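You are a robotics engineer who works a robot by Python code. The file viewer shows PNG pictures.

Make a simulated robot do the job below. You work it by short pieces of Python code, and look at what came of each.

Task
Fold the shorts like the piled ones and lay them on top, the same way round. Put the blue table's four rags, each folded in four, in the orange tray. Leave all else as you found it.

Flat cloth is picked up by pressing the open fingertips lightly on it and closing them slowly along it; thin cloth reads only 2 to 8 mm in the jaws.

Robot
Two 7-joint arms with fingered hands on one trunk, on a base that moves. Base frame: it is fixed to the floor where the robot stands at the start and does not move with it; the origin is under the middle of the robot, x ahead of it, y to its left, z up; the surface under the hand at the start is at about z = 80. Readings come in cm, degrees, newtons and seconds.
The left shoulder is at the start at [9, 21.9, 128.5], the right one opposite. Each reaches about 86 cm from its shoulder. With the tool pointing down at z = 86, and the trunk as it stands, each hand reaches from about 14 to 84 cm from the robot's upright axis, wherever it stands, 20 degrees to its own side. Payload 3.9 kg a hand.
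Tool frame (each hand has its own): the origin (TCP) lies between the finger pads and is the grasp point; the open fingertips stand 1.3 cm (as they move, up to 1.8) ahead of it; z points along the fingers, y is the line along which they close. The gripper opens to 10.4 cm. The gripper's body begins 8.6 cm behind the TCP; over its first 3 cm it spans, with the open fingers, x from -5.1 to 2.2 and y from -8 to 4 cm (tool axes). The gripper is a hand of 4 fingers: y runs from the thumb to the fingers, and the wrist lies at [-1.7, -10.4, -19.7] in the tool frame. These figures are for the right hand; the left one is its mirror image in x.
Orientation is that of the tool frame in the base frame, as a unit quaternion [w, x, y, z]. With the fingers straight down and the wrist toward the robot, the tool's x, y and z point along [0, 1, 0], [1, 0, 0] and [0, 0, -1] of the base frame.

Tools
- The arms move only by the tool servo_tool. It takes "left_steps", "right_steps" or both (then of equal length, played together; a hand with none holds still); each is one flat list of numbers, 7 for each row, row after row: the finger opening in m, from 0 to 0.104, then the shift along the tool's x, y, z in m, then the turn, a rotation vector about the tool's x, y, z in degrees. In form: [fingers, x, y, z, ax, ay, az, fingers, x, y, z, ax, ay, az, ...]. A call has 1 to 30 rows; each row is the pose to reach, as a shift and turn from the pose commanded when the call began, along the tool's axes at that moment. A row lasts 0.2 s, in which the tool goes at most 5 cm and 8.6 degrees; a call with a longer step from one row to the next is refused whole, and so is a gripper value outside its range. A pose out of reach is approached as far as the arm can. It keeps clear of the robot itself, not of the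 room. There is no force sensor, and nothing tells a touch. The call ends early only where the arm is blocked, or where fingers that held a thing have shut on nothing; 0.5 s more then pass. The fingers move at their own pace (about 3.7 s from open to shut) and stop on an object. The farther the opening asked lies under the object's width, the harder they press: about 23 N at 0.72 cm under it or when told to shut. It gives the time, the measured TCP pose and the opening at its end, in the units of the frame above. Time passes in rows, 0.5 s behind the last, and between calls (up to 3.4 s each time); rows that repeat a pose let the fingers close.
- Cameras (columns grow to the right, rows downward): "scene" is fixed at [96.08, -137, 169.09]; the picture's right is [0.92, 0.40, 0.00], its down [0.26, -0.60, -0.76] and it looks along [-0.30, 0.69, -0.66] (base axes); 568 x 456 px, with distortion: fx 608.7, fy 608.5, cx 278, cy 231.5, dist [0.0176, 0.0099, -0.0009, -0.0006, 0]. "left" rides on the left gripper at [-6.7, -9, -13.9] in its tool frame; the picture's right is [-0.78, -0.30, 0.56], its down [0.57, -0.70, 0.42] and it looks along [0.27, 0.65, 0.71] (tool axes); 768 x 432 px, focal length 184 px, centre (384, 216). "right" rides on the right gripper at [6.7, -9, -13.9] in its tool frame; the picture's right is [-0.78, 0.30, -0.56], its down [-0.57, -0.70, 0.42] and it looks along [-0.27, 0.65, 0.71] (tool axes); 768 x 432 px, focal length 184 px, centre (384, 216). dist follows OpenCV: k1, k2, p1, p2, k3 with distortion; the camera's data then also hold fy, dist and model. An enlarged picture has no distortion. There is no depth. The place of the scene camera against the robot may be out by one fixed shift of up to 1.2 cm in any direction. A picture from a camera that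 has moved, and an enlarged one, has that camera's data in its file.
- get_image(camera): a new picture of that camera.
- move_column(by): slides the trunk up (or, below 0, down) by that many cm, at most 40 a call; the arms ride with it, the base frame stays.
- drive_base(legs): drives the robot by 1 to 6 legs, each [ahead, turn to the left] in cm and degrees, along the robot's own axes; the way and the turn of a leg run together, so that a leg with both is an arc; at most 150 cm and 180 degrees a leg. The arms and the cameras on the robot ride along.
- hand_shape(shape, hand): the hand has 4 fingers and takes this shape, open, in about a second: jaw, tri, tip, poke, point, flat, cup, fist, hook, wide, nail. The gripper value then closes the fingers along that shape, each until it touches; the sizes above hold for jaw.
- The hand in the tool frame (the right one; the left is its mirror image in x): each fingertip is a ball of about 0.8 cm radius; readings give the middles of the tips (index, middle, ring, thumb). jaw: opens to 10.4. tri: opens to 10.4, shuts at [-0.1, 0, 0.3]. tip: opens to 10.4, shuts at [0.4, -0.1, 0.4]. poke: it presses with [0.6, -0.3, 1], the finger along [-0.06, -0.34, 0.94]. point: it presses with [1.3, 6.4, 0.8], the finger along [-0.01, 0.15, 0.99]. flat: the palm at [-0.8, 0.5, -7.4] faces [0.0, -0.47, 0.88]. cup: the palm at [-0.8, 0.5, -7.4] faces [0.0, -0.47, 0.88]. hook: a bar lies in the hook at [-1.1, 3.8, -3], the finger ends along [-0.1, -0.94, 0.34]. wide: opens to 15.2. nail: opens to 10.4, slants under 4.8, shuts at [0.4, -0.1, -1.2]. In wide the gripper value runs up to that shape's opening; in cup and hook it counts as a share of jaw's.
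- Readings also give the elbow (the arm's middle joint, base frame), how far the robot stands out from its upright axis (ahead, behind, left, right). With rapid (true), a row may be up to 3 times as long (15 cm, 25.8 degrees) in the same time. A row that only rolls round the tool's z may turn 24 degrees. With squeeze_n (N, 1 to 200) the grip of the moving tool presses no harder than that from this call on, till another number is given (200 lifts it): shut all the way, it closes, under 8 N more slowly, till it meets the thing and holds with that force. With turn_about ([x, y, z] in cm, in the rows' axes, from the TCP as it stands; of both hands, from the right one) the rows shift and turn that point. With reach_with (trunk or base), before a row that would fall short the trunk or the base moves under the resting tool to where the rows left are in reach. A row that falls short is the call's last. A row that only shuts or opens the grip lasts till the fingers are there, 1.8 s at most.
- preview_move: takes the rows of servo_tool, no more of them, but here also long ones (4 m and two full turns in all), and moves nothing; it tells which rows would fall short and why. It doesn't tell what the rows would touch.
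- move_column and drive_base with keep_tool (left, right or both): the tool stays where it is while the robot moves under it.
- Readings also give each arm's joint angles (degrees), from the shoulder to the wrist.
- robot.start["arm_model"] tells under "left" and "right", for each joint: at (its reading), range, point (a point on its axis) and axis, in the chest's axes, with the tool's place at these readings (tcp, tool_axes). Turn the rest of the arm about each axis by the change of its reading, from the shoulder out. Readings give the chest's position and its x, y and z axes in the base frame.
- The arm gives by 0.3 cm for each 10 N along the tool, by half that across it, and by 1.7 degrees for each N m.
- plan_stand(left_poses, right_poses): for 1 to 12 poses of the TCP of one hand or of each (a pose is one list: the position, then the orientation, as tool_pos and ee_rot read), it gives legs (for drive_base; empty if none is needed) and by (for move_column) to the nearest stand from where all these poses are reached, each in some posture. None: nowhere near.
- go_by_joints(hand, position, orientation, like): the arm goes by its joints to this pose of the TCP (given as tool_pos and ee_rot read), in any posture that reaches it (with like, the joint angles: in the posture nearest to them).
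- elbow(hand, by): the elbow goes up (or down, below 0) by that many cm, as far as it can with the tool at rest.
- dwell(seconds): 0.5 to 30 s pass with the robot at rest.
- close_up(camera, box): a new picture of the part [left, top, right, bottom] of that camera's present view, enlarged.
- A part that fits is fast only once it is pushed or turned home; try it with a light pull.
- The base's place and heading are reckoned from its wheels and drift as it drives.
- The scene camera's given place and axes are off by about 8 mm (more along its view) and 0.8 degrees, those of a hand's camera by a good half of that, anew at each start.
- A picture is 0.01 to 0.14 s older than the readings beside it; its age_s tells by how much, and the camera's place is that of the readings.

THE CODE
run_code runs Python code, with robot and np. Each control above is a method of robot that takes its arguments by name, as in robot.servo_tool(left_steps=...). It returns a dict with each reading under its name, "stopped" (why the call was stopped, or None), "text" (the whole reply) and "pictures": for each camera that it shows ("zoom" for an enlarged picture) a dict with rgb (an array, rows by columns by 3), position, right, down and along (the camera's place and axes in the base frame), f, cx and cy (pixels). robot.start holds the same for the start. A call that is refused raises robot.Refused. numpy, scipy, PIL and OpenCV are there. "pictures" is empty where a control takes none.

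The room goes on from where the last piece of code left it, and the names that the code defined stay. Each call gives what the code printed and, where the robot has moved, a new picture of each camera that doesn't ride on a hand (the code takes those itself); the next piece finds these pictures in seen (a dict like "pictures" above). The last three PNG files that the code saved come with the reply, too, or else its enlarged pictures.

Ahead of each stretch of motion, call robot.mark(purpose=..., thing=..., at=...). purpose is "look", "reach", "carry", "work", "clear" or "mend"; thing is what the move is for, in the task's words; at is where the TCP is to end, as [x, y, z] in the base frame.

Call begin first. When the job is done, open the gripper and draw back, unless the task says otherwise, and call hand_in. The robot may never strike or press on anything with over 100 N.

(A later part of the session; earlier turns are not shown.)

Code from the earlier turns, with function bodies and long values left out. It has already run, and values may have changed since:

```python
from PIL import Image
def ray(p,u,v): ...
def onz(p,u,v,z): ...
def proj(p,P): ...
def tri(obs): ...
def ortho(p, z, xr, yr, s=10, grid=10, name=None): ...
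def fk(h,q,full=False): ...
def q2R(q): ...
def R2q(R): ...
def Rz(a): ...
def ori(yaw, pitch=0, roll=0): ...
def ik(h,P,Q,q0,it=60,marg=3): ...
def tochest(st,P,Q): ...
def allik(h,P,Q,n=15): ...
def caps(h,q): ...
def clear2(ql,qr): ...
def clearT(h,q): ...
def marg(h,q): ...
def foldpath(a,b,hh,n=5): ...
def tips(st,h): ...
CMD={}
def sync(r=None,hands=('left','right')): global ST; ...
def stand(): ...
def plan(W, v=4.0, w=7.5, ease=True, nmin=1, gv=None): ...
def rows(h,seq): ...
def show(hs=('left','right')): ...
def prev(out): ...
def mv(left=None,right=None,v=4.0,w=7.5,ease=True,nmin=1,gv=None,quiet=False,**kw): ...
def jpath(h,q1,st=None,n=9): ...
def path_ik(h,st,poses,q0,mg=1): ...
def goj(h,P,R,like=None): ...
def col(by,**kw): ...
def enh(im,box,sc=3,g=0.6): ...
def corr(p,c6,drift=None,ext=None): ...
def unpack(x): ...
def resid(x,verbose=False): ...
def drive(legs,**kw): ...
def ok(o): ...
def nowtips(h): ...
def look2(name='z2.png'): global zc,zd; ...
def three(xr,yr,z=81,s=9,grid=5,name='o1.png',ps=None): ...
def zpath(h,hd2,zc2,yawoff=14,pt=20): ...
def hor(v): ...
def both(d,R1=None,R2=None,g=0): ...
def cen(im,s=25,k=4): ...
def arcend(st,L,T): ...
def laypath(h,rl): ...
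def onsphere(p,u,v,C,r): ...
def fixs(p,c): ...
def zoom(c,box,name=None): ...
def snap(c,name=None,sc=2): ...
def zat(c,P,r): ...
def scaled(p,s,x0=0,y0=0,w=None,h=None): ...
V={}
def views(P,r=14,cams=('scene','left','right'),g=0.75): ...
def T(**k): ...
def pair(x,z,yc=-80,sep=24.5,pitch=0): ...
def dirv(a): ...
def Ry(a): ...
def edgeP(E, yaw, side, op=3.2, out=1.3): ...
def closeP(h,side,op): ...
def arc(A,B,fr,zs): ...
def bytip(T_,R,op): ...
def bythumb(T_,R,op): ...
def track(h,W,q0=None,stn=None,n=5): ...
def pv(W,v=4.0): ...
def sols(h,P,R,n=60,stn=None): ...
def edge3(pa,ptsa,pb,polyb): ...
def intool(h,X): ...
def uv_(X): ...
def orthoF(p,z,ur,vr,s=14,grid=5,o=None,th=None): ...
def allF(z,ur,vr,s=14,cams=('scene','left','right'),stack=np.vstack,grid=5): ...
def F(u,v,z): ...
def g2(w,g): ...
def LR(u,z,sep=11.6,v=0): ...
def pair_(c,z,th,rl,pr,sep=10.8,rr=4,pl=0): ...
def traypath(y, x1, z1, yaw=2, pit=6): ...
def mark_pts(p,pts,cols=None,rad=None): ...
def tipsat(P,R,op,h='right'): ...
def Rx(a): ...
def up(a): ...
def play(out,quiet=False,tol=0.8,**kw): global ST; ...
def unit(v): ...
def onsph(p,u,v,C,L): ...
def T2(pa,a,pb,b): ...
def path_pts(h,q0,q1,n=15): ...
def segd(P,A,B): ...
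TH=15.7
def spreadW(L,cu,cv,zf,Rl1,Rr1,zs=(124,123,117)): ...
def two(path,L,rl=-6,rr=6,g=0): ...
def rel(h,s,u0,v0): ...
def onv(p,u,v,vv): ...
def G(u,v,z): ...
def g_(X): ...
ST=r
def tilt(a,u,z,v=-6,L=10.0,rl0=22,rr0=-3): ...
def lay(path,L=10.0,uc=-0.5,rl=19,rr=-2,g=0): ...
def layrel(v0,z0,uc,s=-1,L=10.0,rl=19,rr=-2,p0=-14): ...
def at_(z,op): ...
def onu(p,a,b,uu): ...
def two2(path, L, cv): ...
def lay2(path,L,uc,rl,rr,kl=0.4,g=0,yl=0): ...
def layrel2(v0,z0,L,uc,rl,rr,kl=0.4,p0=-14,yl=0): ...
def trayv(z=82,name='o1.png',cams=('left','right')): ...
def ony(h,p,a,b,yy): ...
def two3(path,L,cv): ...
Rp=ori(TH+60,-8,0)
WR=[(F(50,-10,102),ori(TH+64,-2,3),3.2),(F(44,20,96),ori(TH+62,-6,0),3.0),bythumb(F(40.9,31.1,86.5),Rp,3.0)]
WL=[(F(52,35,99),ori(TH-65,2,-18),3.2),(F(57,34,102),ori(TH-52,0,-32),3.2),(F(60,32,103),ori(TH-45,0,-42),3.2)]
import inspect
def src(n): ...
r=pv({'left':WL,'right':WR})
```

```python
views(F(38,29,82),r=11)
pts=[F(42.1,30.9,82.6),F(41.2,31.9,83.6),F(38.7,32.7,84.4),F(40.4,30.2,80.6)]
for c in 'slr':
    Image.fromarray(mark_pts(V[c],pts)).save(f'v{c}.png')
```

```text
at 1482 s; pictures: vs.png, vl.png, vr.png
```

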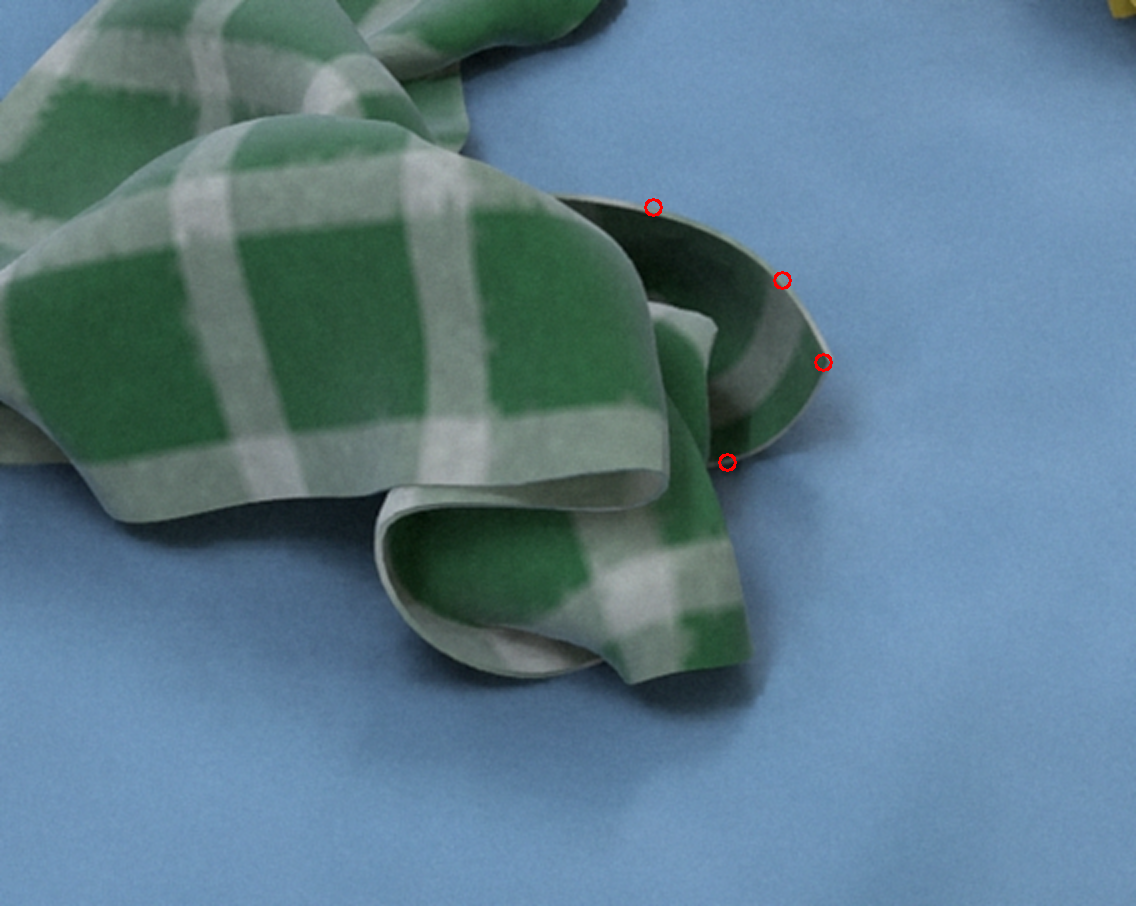

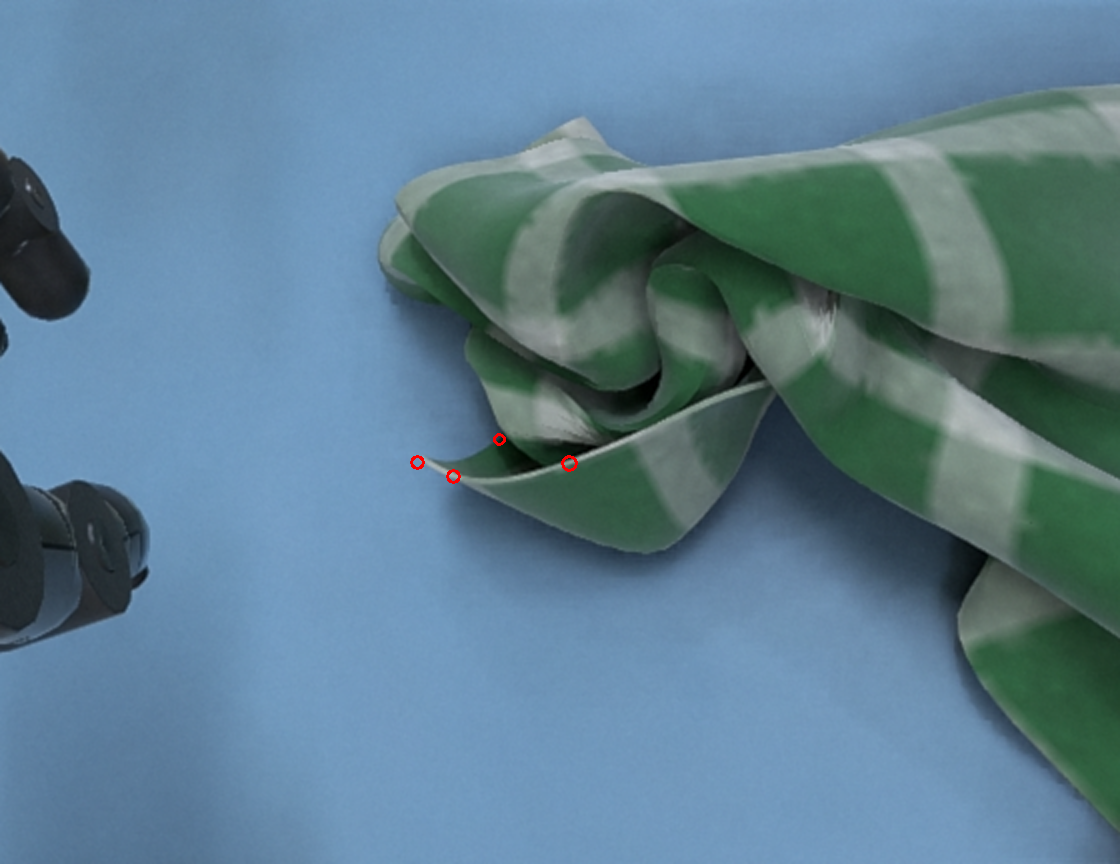

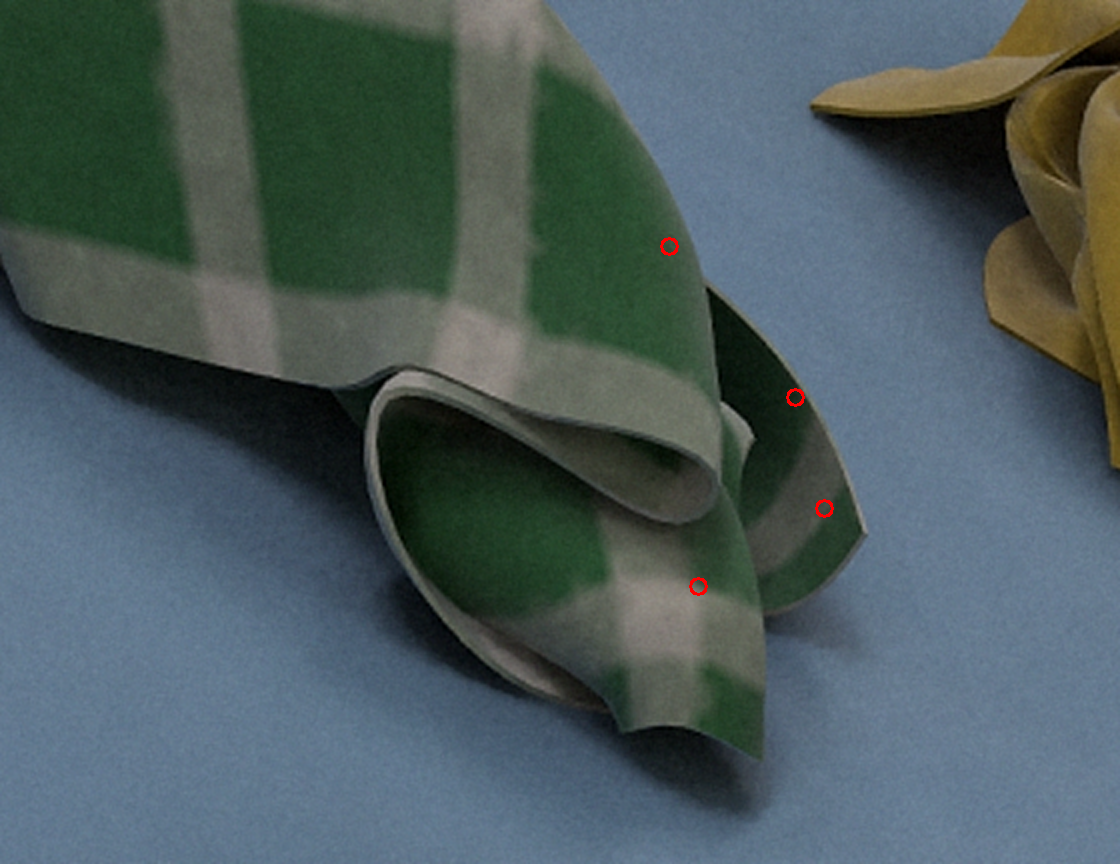

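```python
robot.mark(purpose='reach',thing='green rag',at=[float(x) for x in WR[-1][0]])
mv(left=WL,right=WR)
views(F(41,31,83.5),r=7)
show()
tp=tips(ST,'right'); print([uv_(t) for t in tp])
```

```text
left [71.45, -38.98, 102.93] err [ 0.15 -0.12 -0.07] rot 0.4 gap 3.04 q [71, 66, -69, 52, 147, -86, -34] tipz [103.22 101.88 100.83 102.78]
right [53.34, -43.05, 86.35] err [-0.39 -0.4  -0.13] rot 0.6 gap 3.12 q [86, -8, -92, 71, 63, -49, 46] tipz [85.64 85.68 86.09 86.31]
left [71.45, -38.98, 102.93] err [ 0.15 -0.12 -0.07] rot 0.4 gap 3.04 q [71, 66, -69, 52, 147, -86, -34] tipz [103.22 101.88 100.83 102.78]
right [53.34, -43.05, 86.35] err [-0.39 -0.4  -0.13] rot 0.6 gap 3.12 q [86, -8, -92, 71, 63, -49, 46] tipz [85.64 85.68 86.09 86.31]
[array([41.8, 35.2, 85.6]), array([43.7, 34.1, 85.7]), array([45.5, 33.2, 86.1]), array([40.4, 30.7, 86.3])]
at 1486 s; pictures: scene, vs.png, vl.png, vr.png
```

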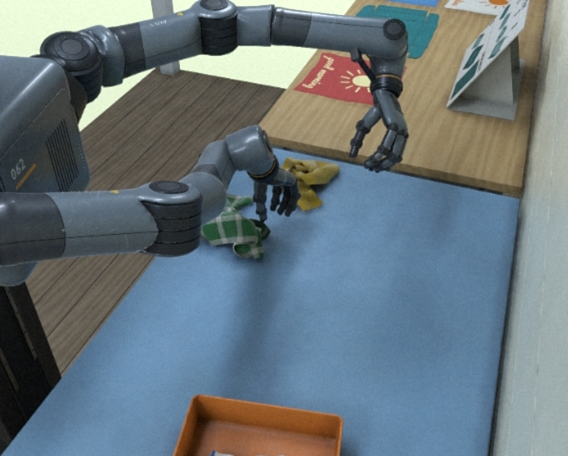

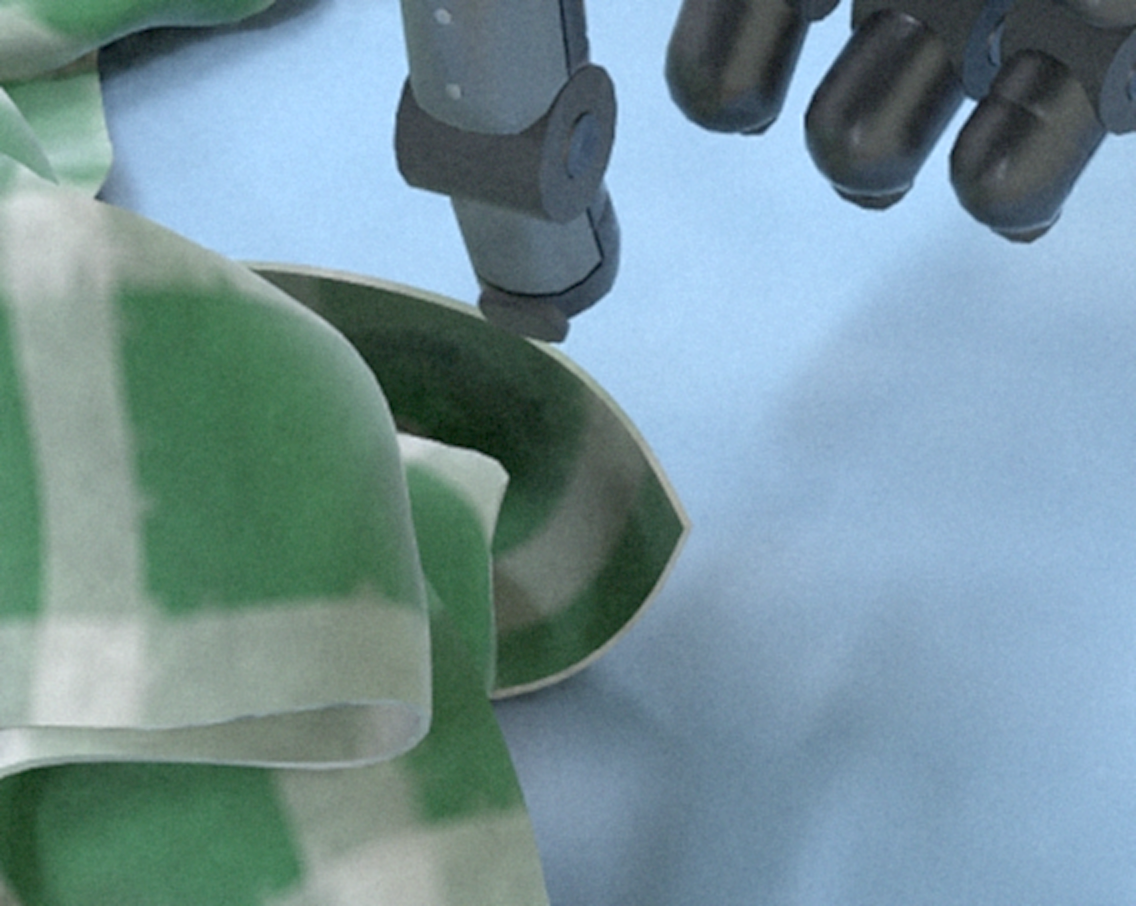

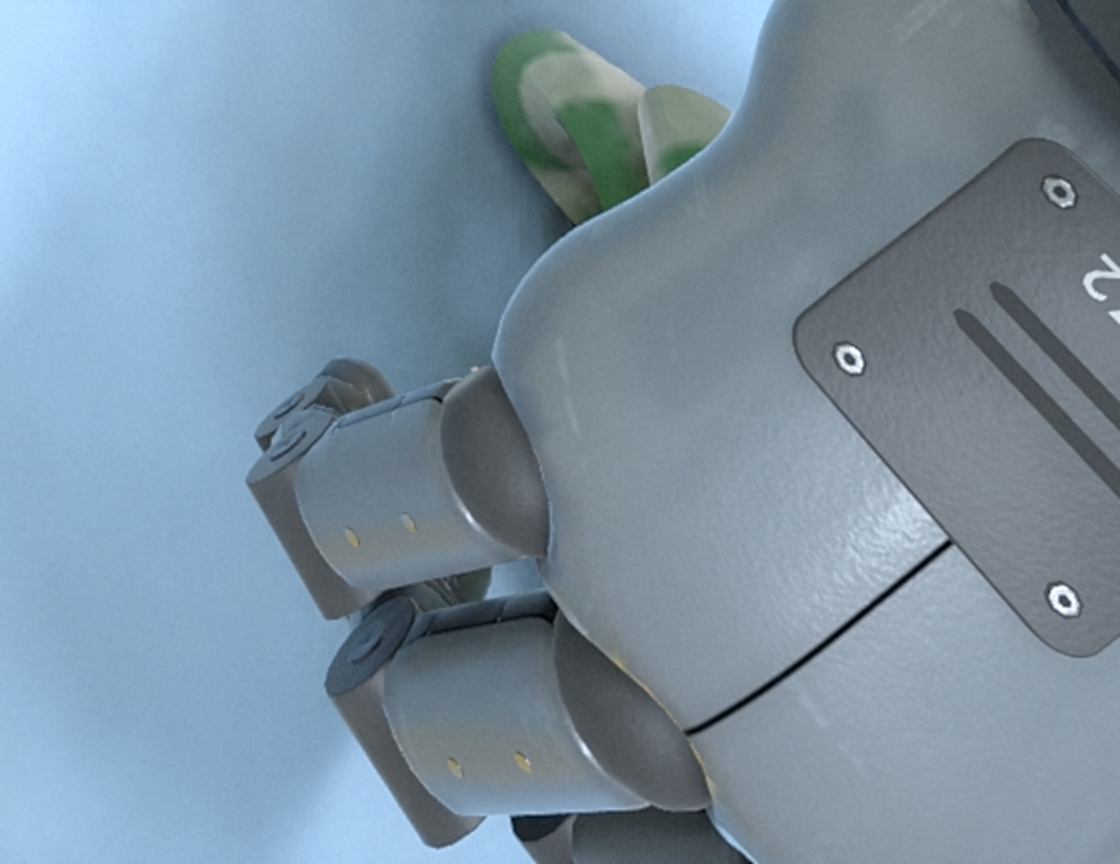

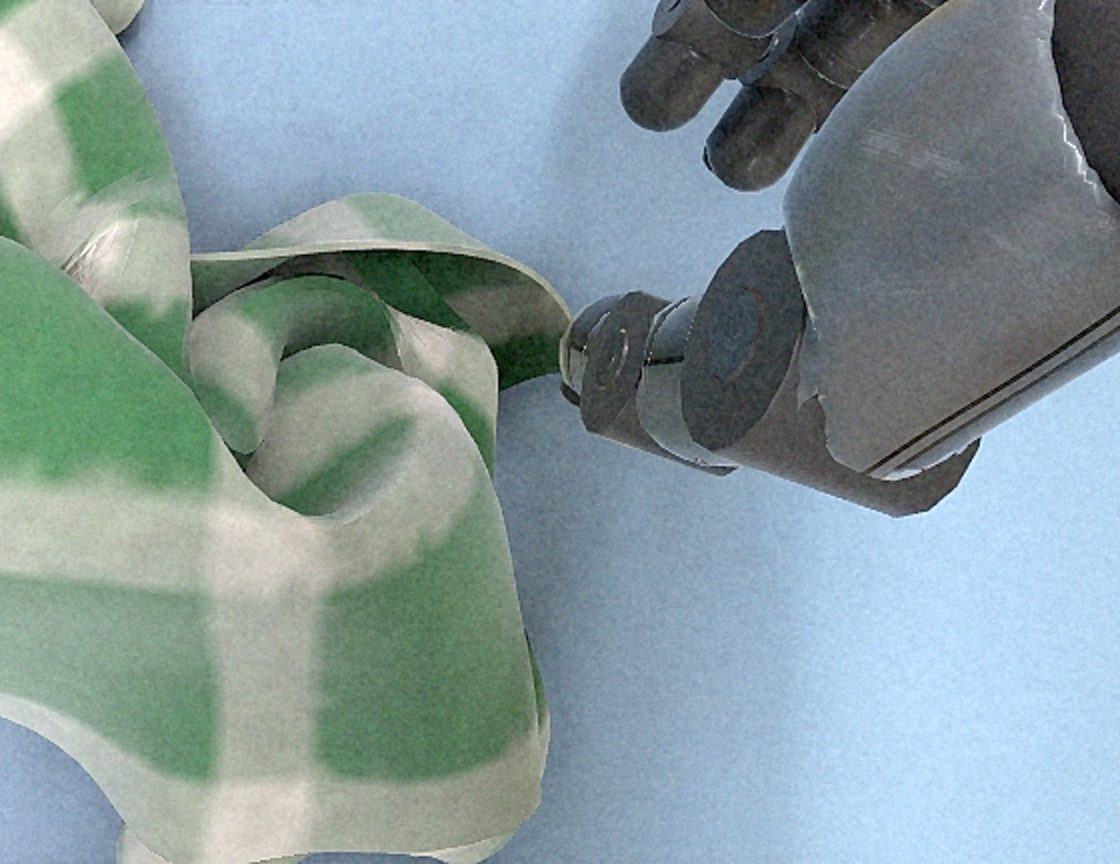

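```python
tp=tips(ST,'right'); th=tp[3]
print(uv_(th))
tip=T(s=(690,525),r=(575,335)); print(uv_(tip))
b=T(s=(508,475),r=(497,362)); print(uv_(b))
pts=[th,th-up(2),th-up(4.1),tp[0]-up(4.1),F(42.1,30.9,82.6),F(41.2,31.9,83.6),F(38.7,32.7,84.4),F(40.4,30.2,80.6)] if callable(up) else None
for c in 'sr':
    Image.fromarray(mark_pts(V[c],pts,cols=[(255,255,0)]*4+[(255,0,0)]*4,rad=[.8]*4+[.1]*4)).save(f'v{c}.png')
```

```text
[40.4 30.7 86.3]
[ 54.2 -44.1  82. ] [0.08 0.08]
[42.1 31.6 82. ]
[ 52.4 -45.1  83. ] [0.06 0.06]
[40.1 31.1 83. ]
at 1486 s; pictures: vs.png, vr.png
```

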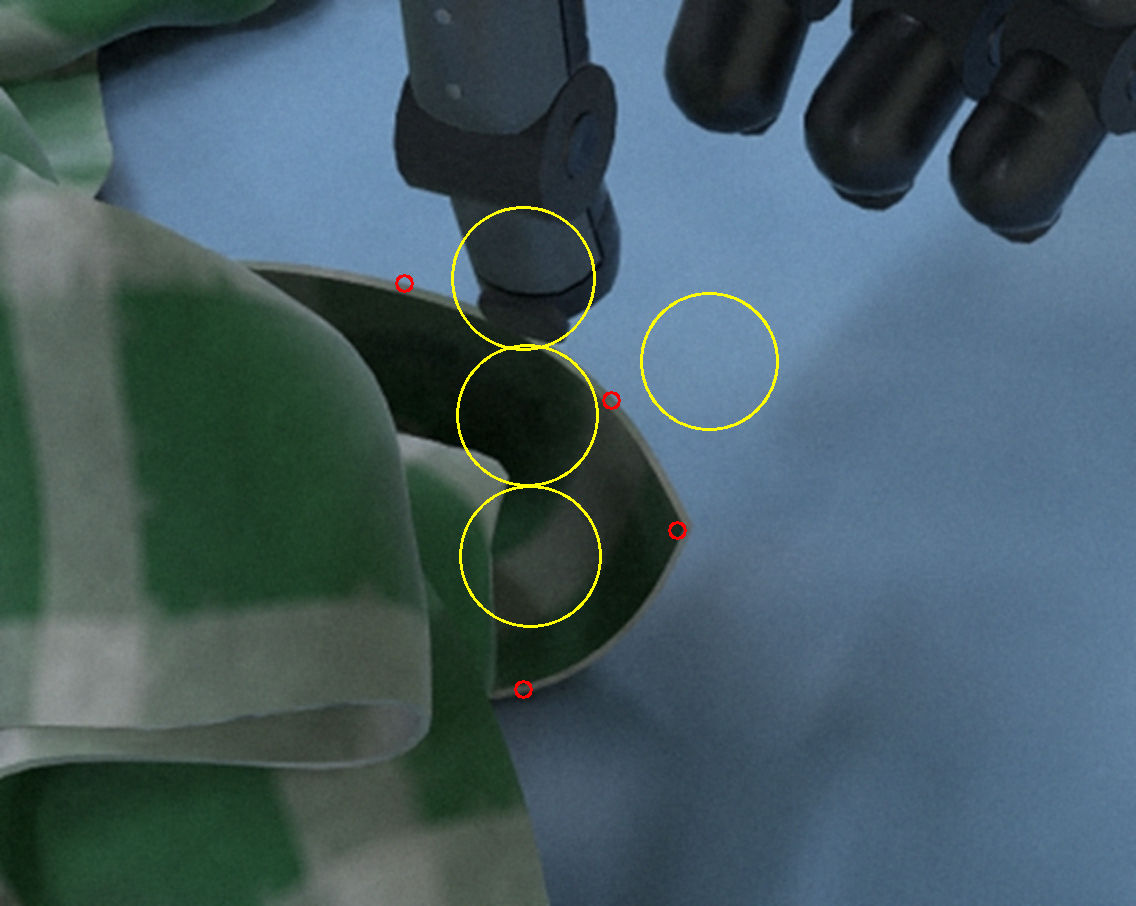

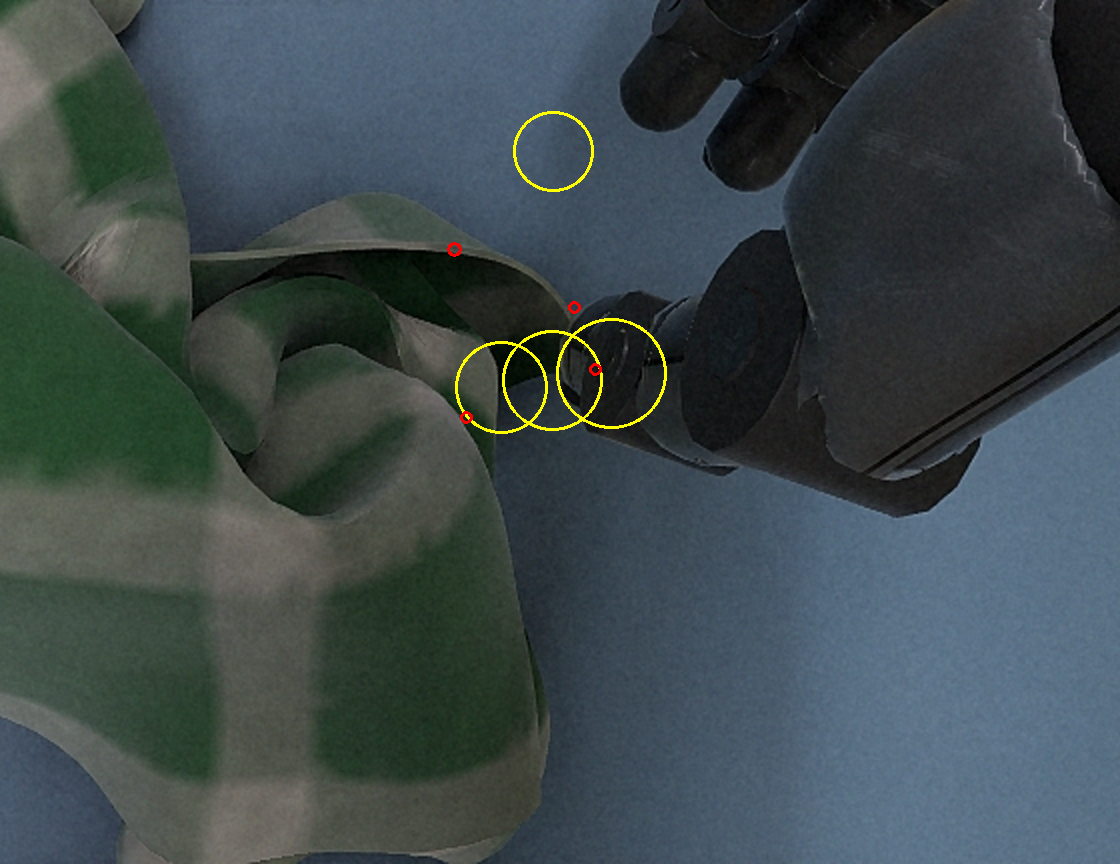

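```python
W=[bythumb(F(41.35,31.5,84.4),Rp,3.0),bythumb(F(41.3,31.6,82.2),Rp,3.0)]
r=pv({'right':W}); print(r['text'][:200])
if 'every row is in reach' in r['text']:
    robot.mark(purpose='reach',thing='green rag',at=[float(x) for x in W[-1][0]])
    mv(right=W,v=1.5)
    views(F(41,31.5,82.5),r=5,cams=('scene','right'))
    tp=tips(ST,'right'); print([uv_(t) for t in tp])
```

```text
every row is in reach
right fingertips at the last pose, as now bent (base frame): [[53.2, -40.0, 81.4], [55.1, -40.5, 81.4], [57.1, -40.9, 81.8], [53.0, -44.8, 82.1]]
every row is in reach
right fingertips at the last pose, as now bent (base frame): [[53.2, -40.0, 81.4], [55.1, -40.5, 81.4], [57.1, -40.9, 81.8], [53.0, -44.8, 82.1]]
right [53.53, -42.44, 82.07] err [-0.45 -0.38 -0.11] rot 0.6 gap 3.12 q [81, -12, -96, 62, 62, -45, 44] tipz [81.36 81.39 81.8  82.04]
[array([42.2, 35.7, 81.4]), array([44. , 34.7, 81.4]), array([45.8, 33.8, 81.8]), array([40.8, 31.2, 82. ])]
at 1488 s; pictures: scene, vs.png, vr.png
```

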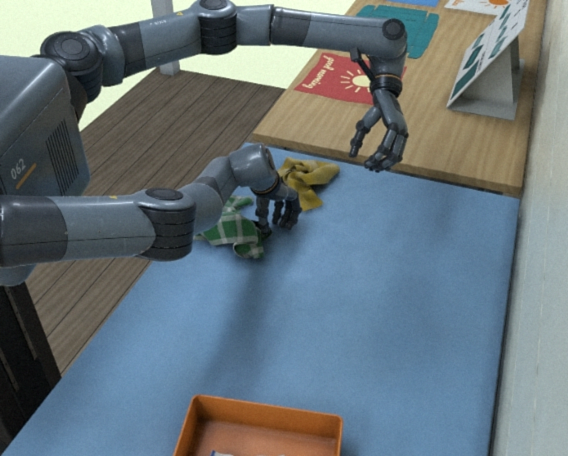

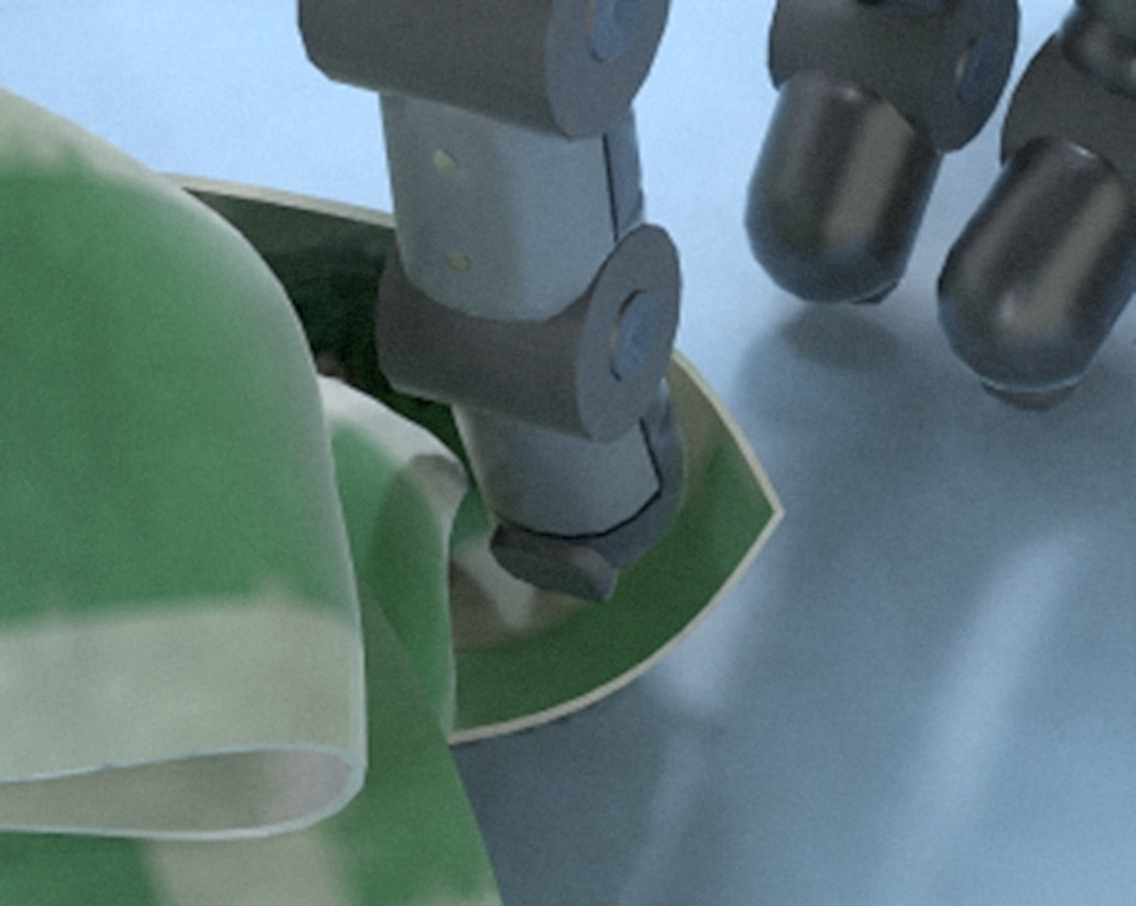

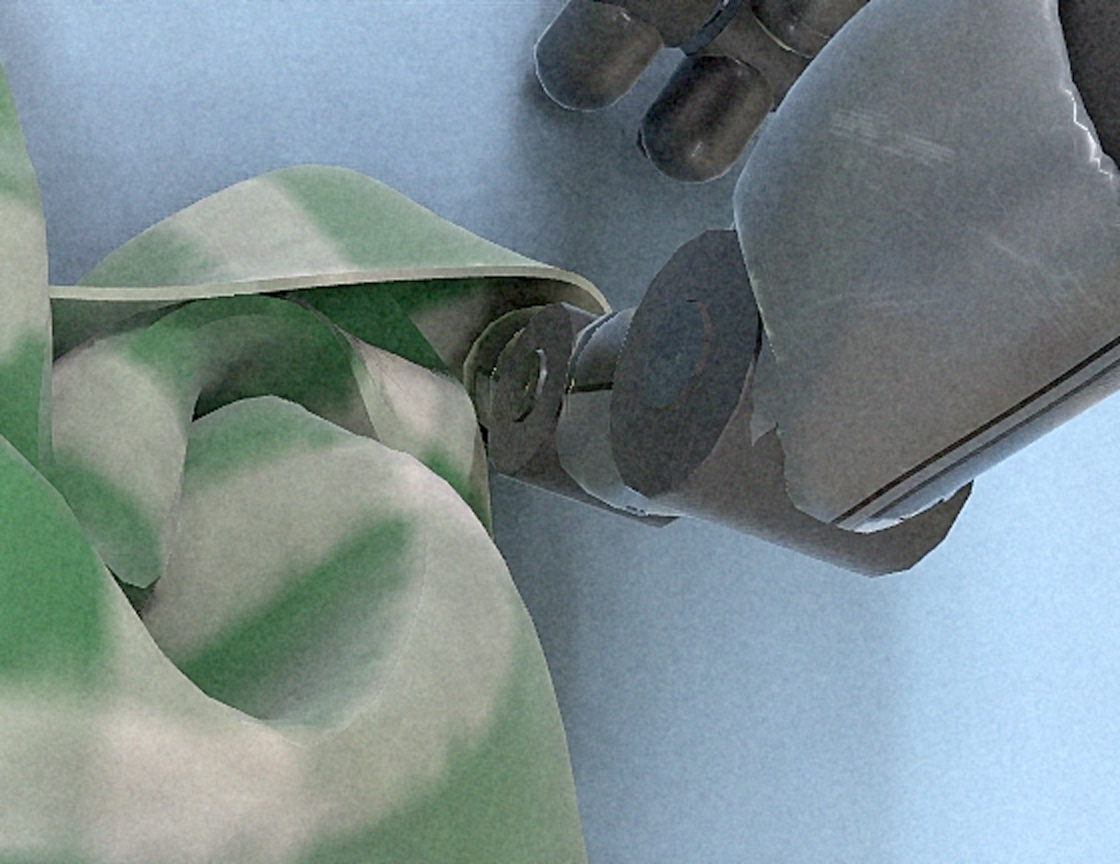

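```python
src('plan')
Tt=F(40.85,32.0,82.25)
W=[bythumb(Tt,Rp,3.0),bythumb(Tt,Rp,2.0),bythumb(Tt,Rp,1.0),bythumb(Tt,Rp,0.0)]
r=pv({'right':W}); print(r['text'][:100])
if 'every row is in reach' in r['text']:
    robot.mark(purpose='reach',thing='green rag',at=[float(x) for x in W[-1][0]])
    mv(right=W,v=1.0,gv=0.5)
    views(F(41,31.5,82.5),r=5,cams=('scene','right'))
    tp=tips(ST,'right'); print([uv_(t) for t in tp])
```

```text
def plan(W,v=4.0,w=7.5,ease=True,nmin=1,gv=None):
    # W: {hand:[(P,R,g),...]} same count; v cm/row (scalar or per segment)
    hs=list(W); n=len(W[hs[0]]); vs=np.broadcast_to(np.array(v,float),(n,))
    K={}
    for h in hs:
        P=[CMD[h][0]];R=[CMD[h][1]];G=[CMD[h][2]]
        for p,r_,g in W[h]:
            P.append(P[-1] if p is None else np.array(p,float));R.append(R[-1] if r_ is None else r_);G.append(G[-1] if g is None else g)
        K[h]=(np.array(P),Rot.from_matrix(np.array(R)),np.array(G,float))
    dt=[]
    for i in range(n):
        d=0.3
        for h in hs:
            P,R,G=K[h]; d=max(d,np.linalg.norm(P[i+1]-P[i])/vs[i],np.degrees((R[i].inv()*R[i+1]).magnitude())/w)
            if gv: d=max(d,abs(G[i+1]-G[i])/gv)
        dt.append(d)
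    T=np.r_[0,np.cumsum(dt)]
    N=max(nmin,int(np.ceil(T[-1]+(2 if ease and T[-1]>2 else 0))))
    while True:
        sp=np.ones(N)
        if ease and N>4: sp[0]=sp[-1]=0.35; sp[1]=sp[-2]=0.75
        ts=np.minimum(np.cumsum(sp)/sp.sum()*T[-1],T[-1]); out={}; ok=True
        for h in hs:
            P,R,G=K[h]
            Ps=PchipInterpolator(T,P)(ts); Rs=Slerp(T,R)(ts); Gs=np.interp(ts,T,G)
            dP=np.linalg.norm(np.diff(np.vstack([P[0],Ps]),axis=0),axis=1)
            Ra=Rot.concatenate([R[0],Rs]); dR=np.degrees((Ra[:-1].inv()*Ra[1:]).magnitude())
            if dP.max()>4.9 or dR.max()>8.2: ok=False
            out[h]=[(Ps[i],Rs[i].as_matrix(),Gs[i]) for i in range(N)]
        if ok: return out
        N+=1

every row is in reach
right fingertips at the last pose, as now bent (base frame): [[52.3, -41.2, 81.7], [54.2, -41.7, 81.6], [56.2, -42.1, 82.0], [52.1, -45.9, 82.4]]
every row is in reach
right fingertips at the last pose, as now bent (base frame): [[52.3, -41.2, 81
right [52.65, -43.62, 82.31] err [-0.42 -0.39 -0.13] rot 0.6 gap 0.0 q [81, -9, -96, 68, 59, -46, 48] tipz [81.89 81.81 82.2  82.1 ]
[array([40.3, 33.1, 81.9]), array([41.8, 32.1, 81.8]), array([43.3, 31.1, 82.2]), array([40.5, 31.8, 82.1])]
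at 1491 s; pictures: scene, vs.png, vr.png
```

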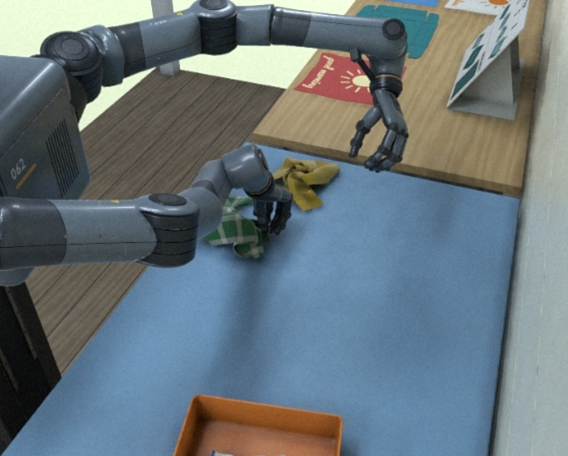

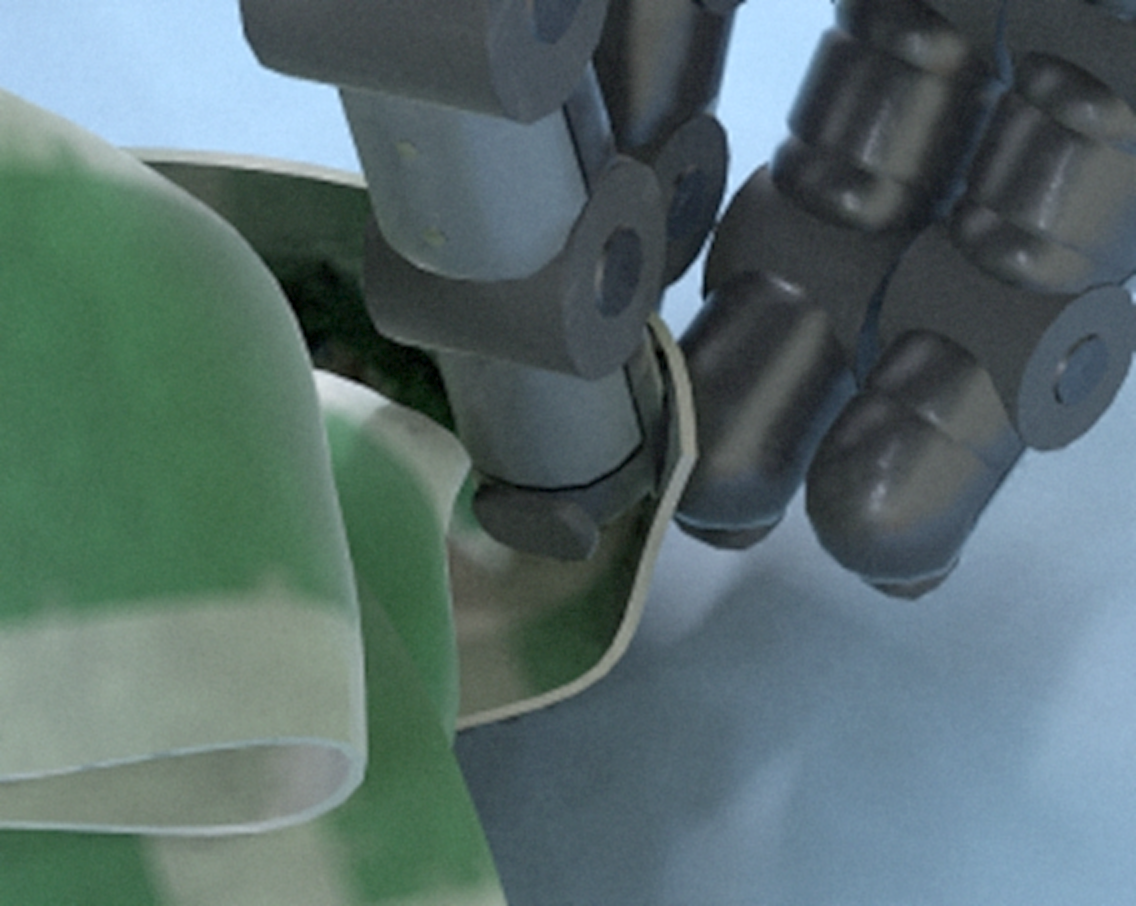

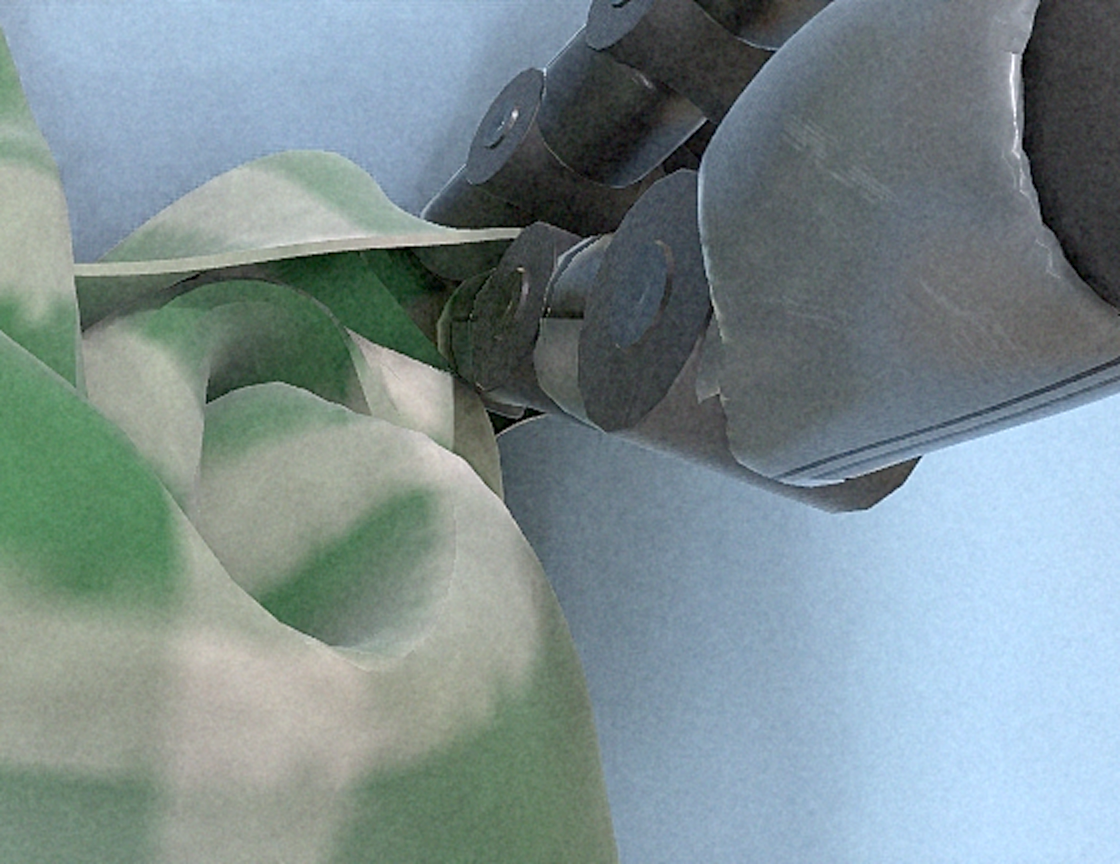

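```python
W=[(F(41.3,31.5,87),ori(TH+60,-7,-2),0),(F(42,27,96),ori(TH+58,-4,-10),0),(F(47,12,113),ori(TH+50,0,-30),0),(F(52,0,124),ori(TH+42,0,-45),0)]
track('right',W)
r=pv({'right':W})
if 'every row is in reach' in r['text']:
    robot.mark(purpose='work',thing='green rag',at=[float(x) for x in W[-1][0]])
    mv(right=W,v=[2,3,3.5,3.5])
    views(F(52,0,110),r=20)
```

```text
right [ 53. -44.  87.] [ 80  -4 -89  77  54 -54  48] 0.0
right [ 55. -49.  96.] [ 88   8 -85  97  51 -65  55] 0.0
right [ 64. -62. 113.] [107  37 -82 123  59 -79  55] 0.0
right [ 72. -72. 124.] [119  55 -85 126  66 -84  43] 0.0
every row is in reach
right fingertips at the last pose, as now bent (base frame): [[72.1, -71.6, 123.1], [73.1, -72.4, 124.4], [73.9, -73.0, 126.0], [72.0, -72.7, 123.8]]
right [72.06, -72.12, 123.9] err [-0.2  -0.29 -0.1 ] rot 0.6 gap 0.0 q [112, 54, -79, 127, 63, -88, 41] tipz [123.07 124.36 125.87 123.75]
at 1496 s; pictures: scene, vs.png, vl.png, vr.png
```

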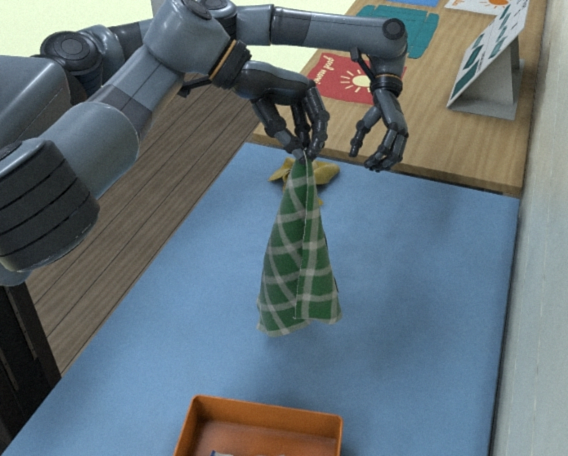

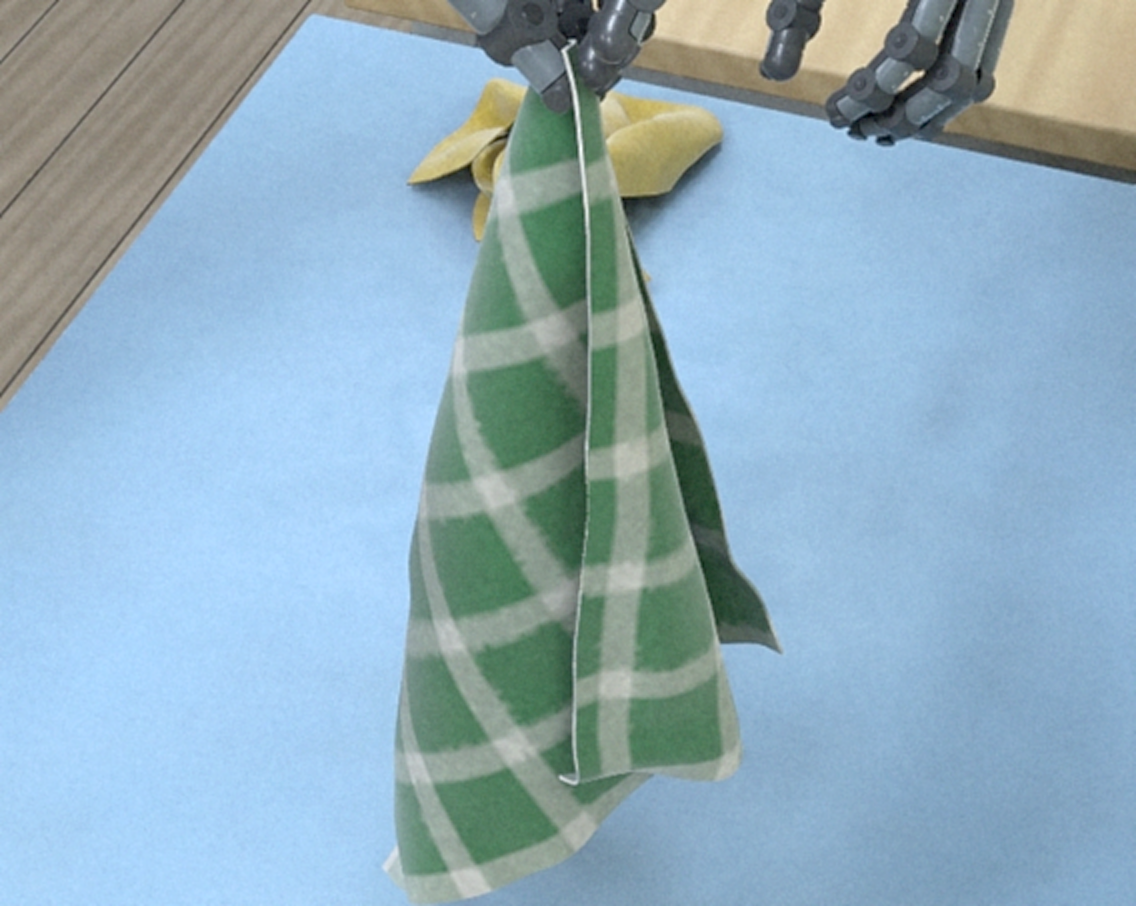

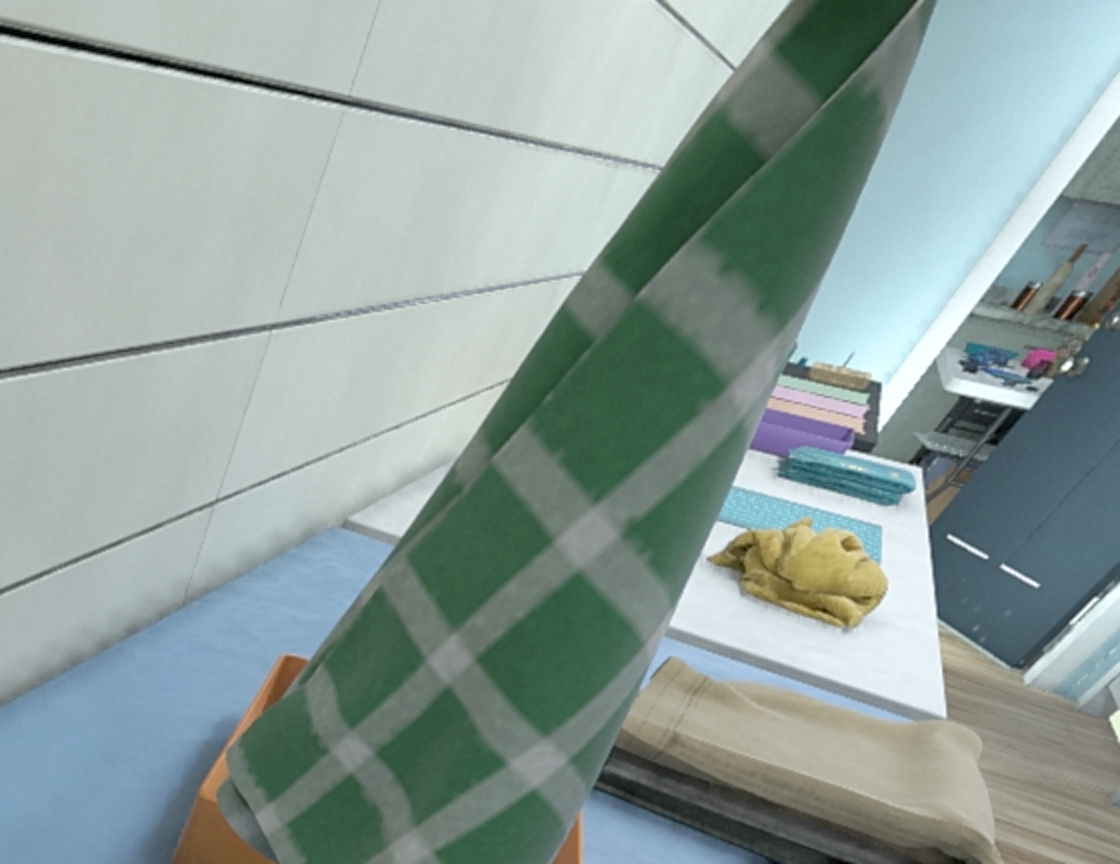

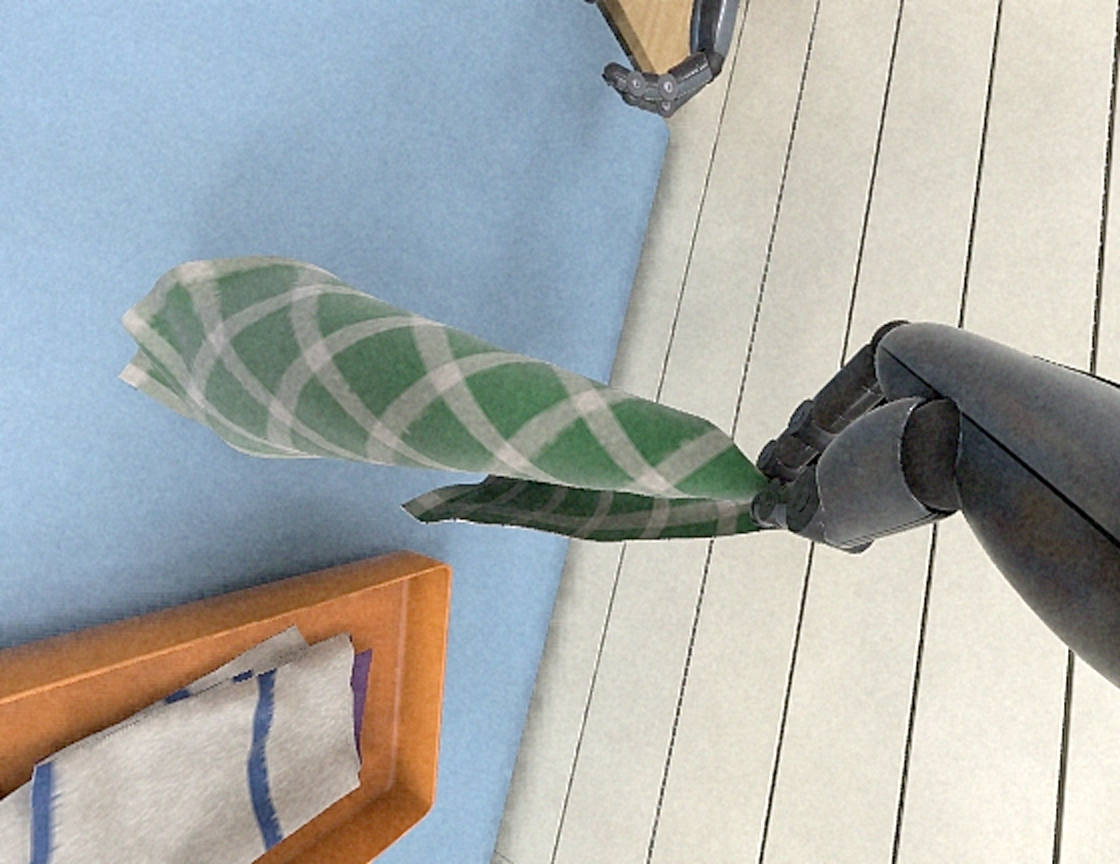

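```python
X=T(s=(782,652),l=(228,752)); print(uv_(X))
views(X+up(2),r=9,cams=('scene','left'))
zr=zat('right',X,12); V['r']=zr; Image.fromarray(zr['rgb']).save('vr.png')
```

```text
[ 79.8 -69.4  98.5] [0.48 0.48]
[60.   0.3 98.5]
at 1500 s; pictures: vs.png, vl.png, vr.png
```

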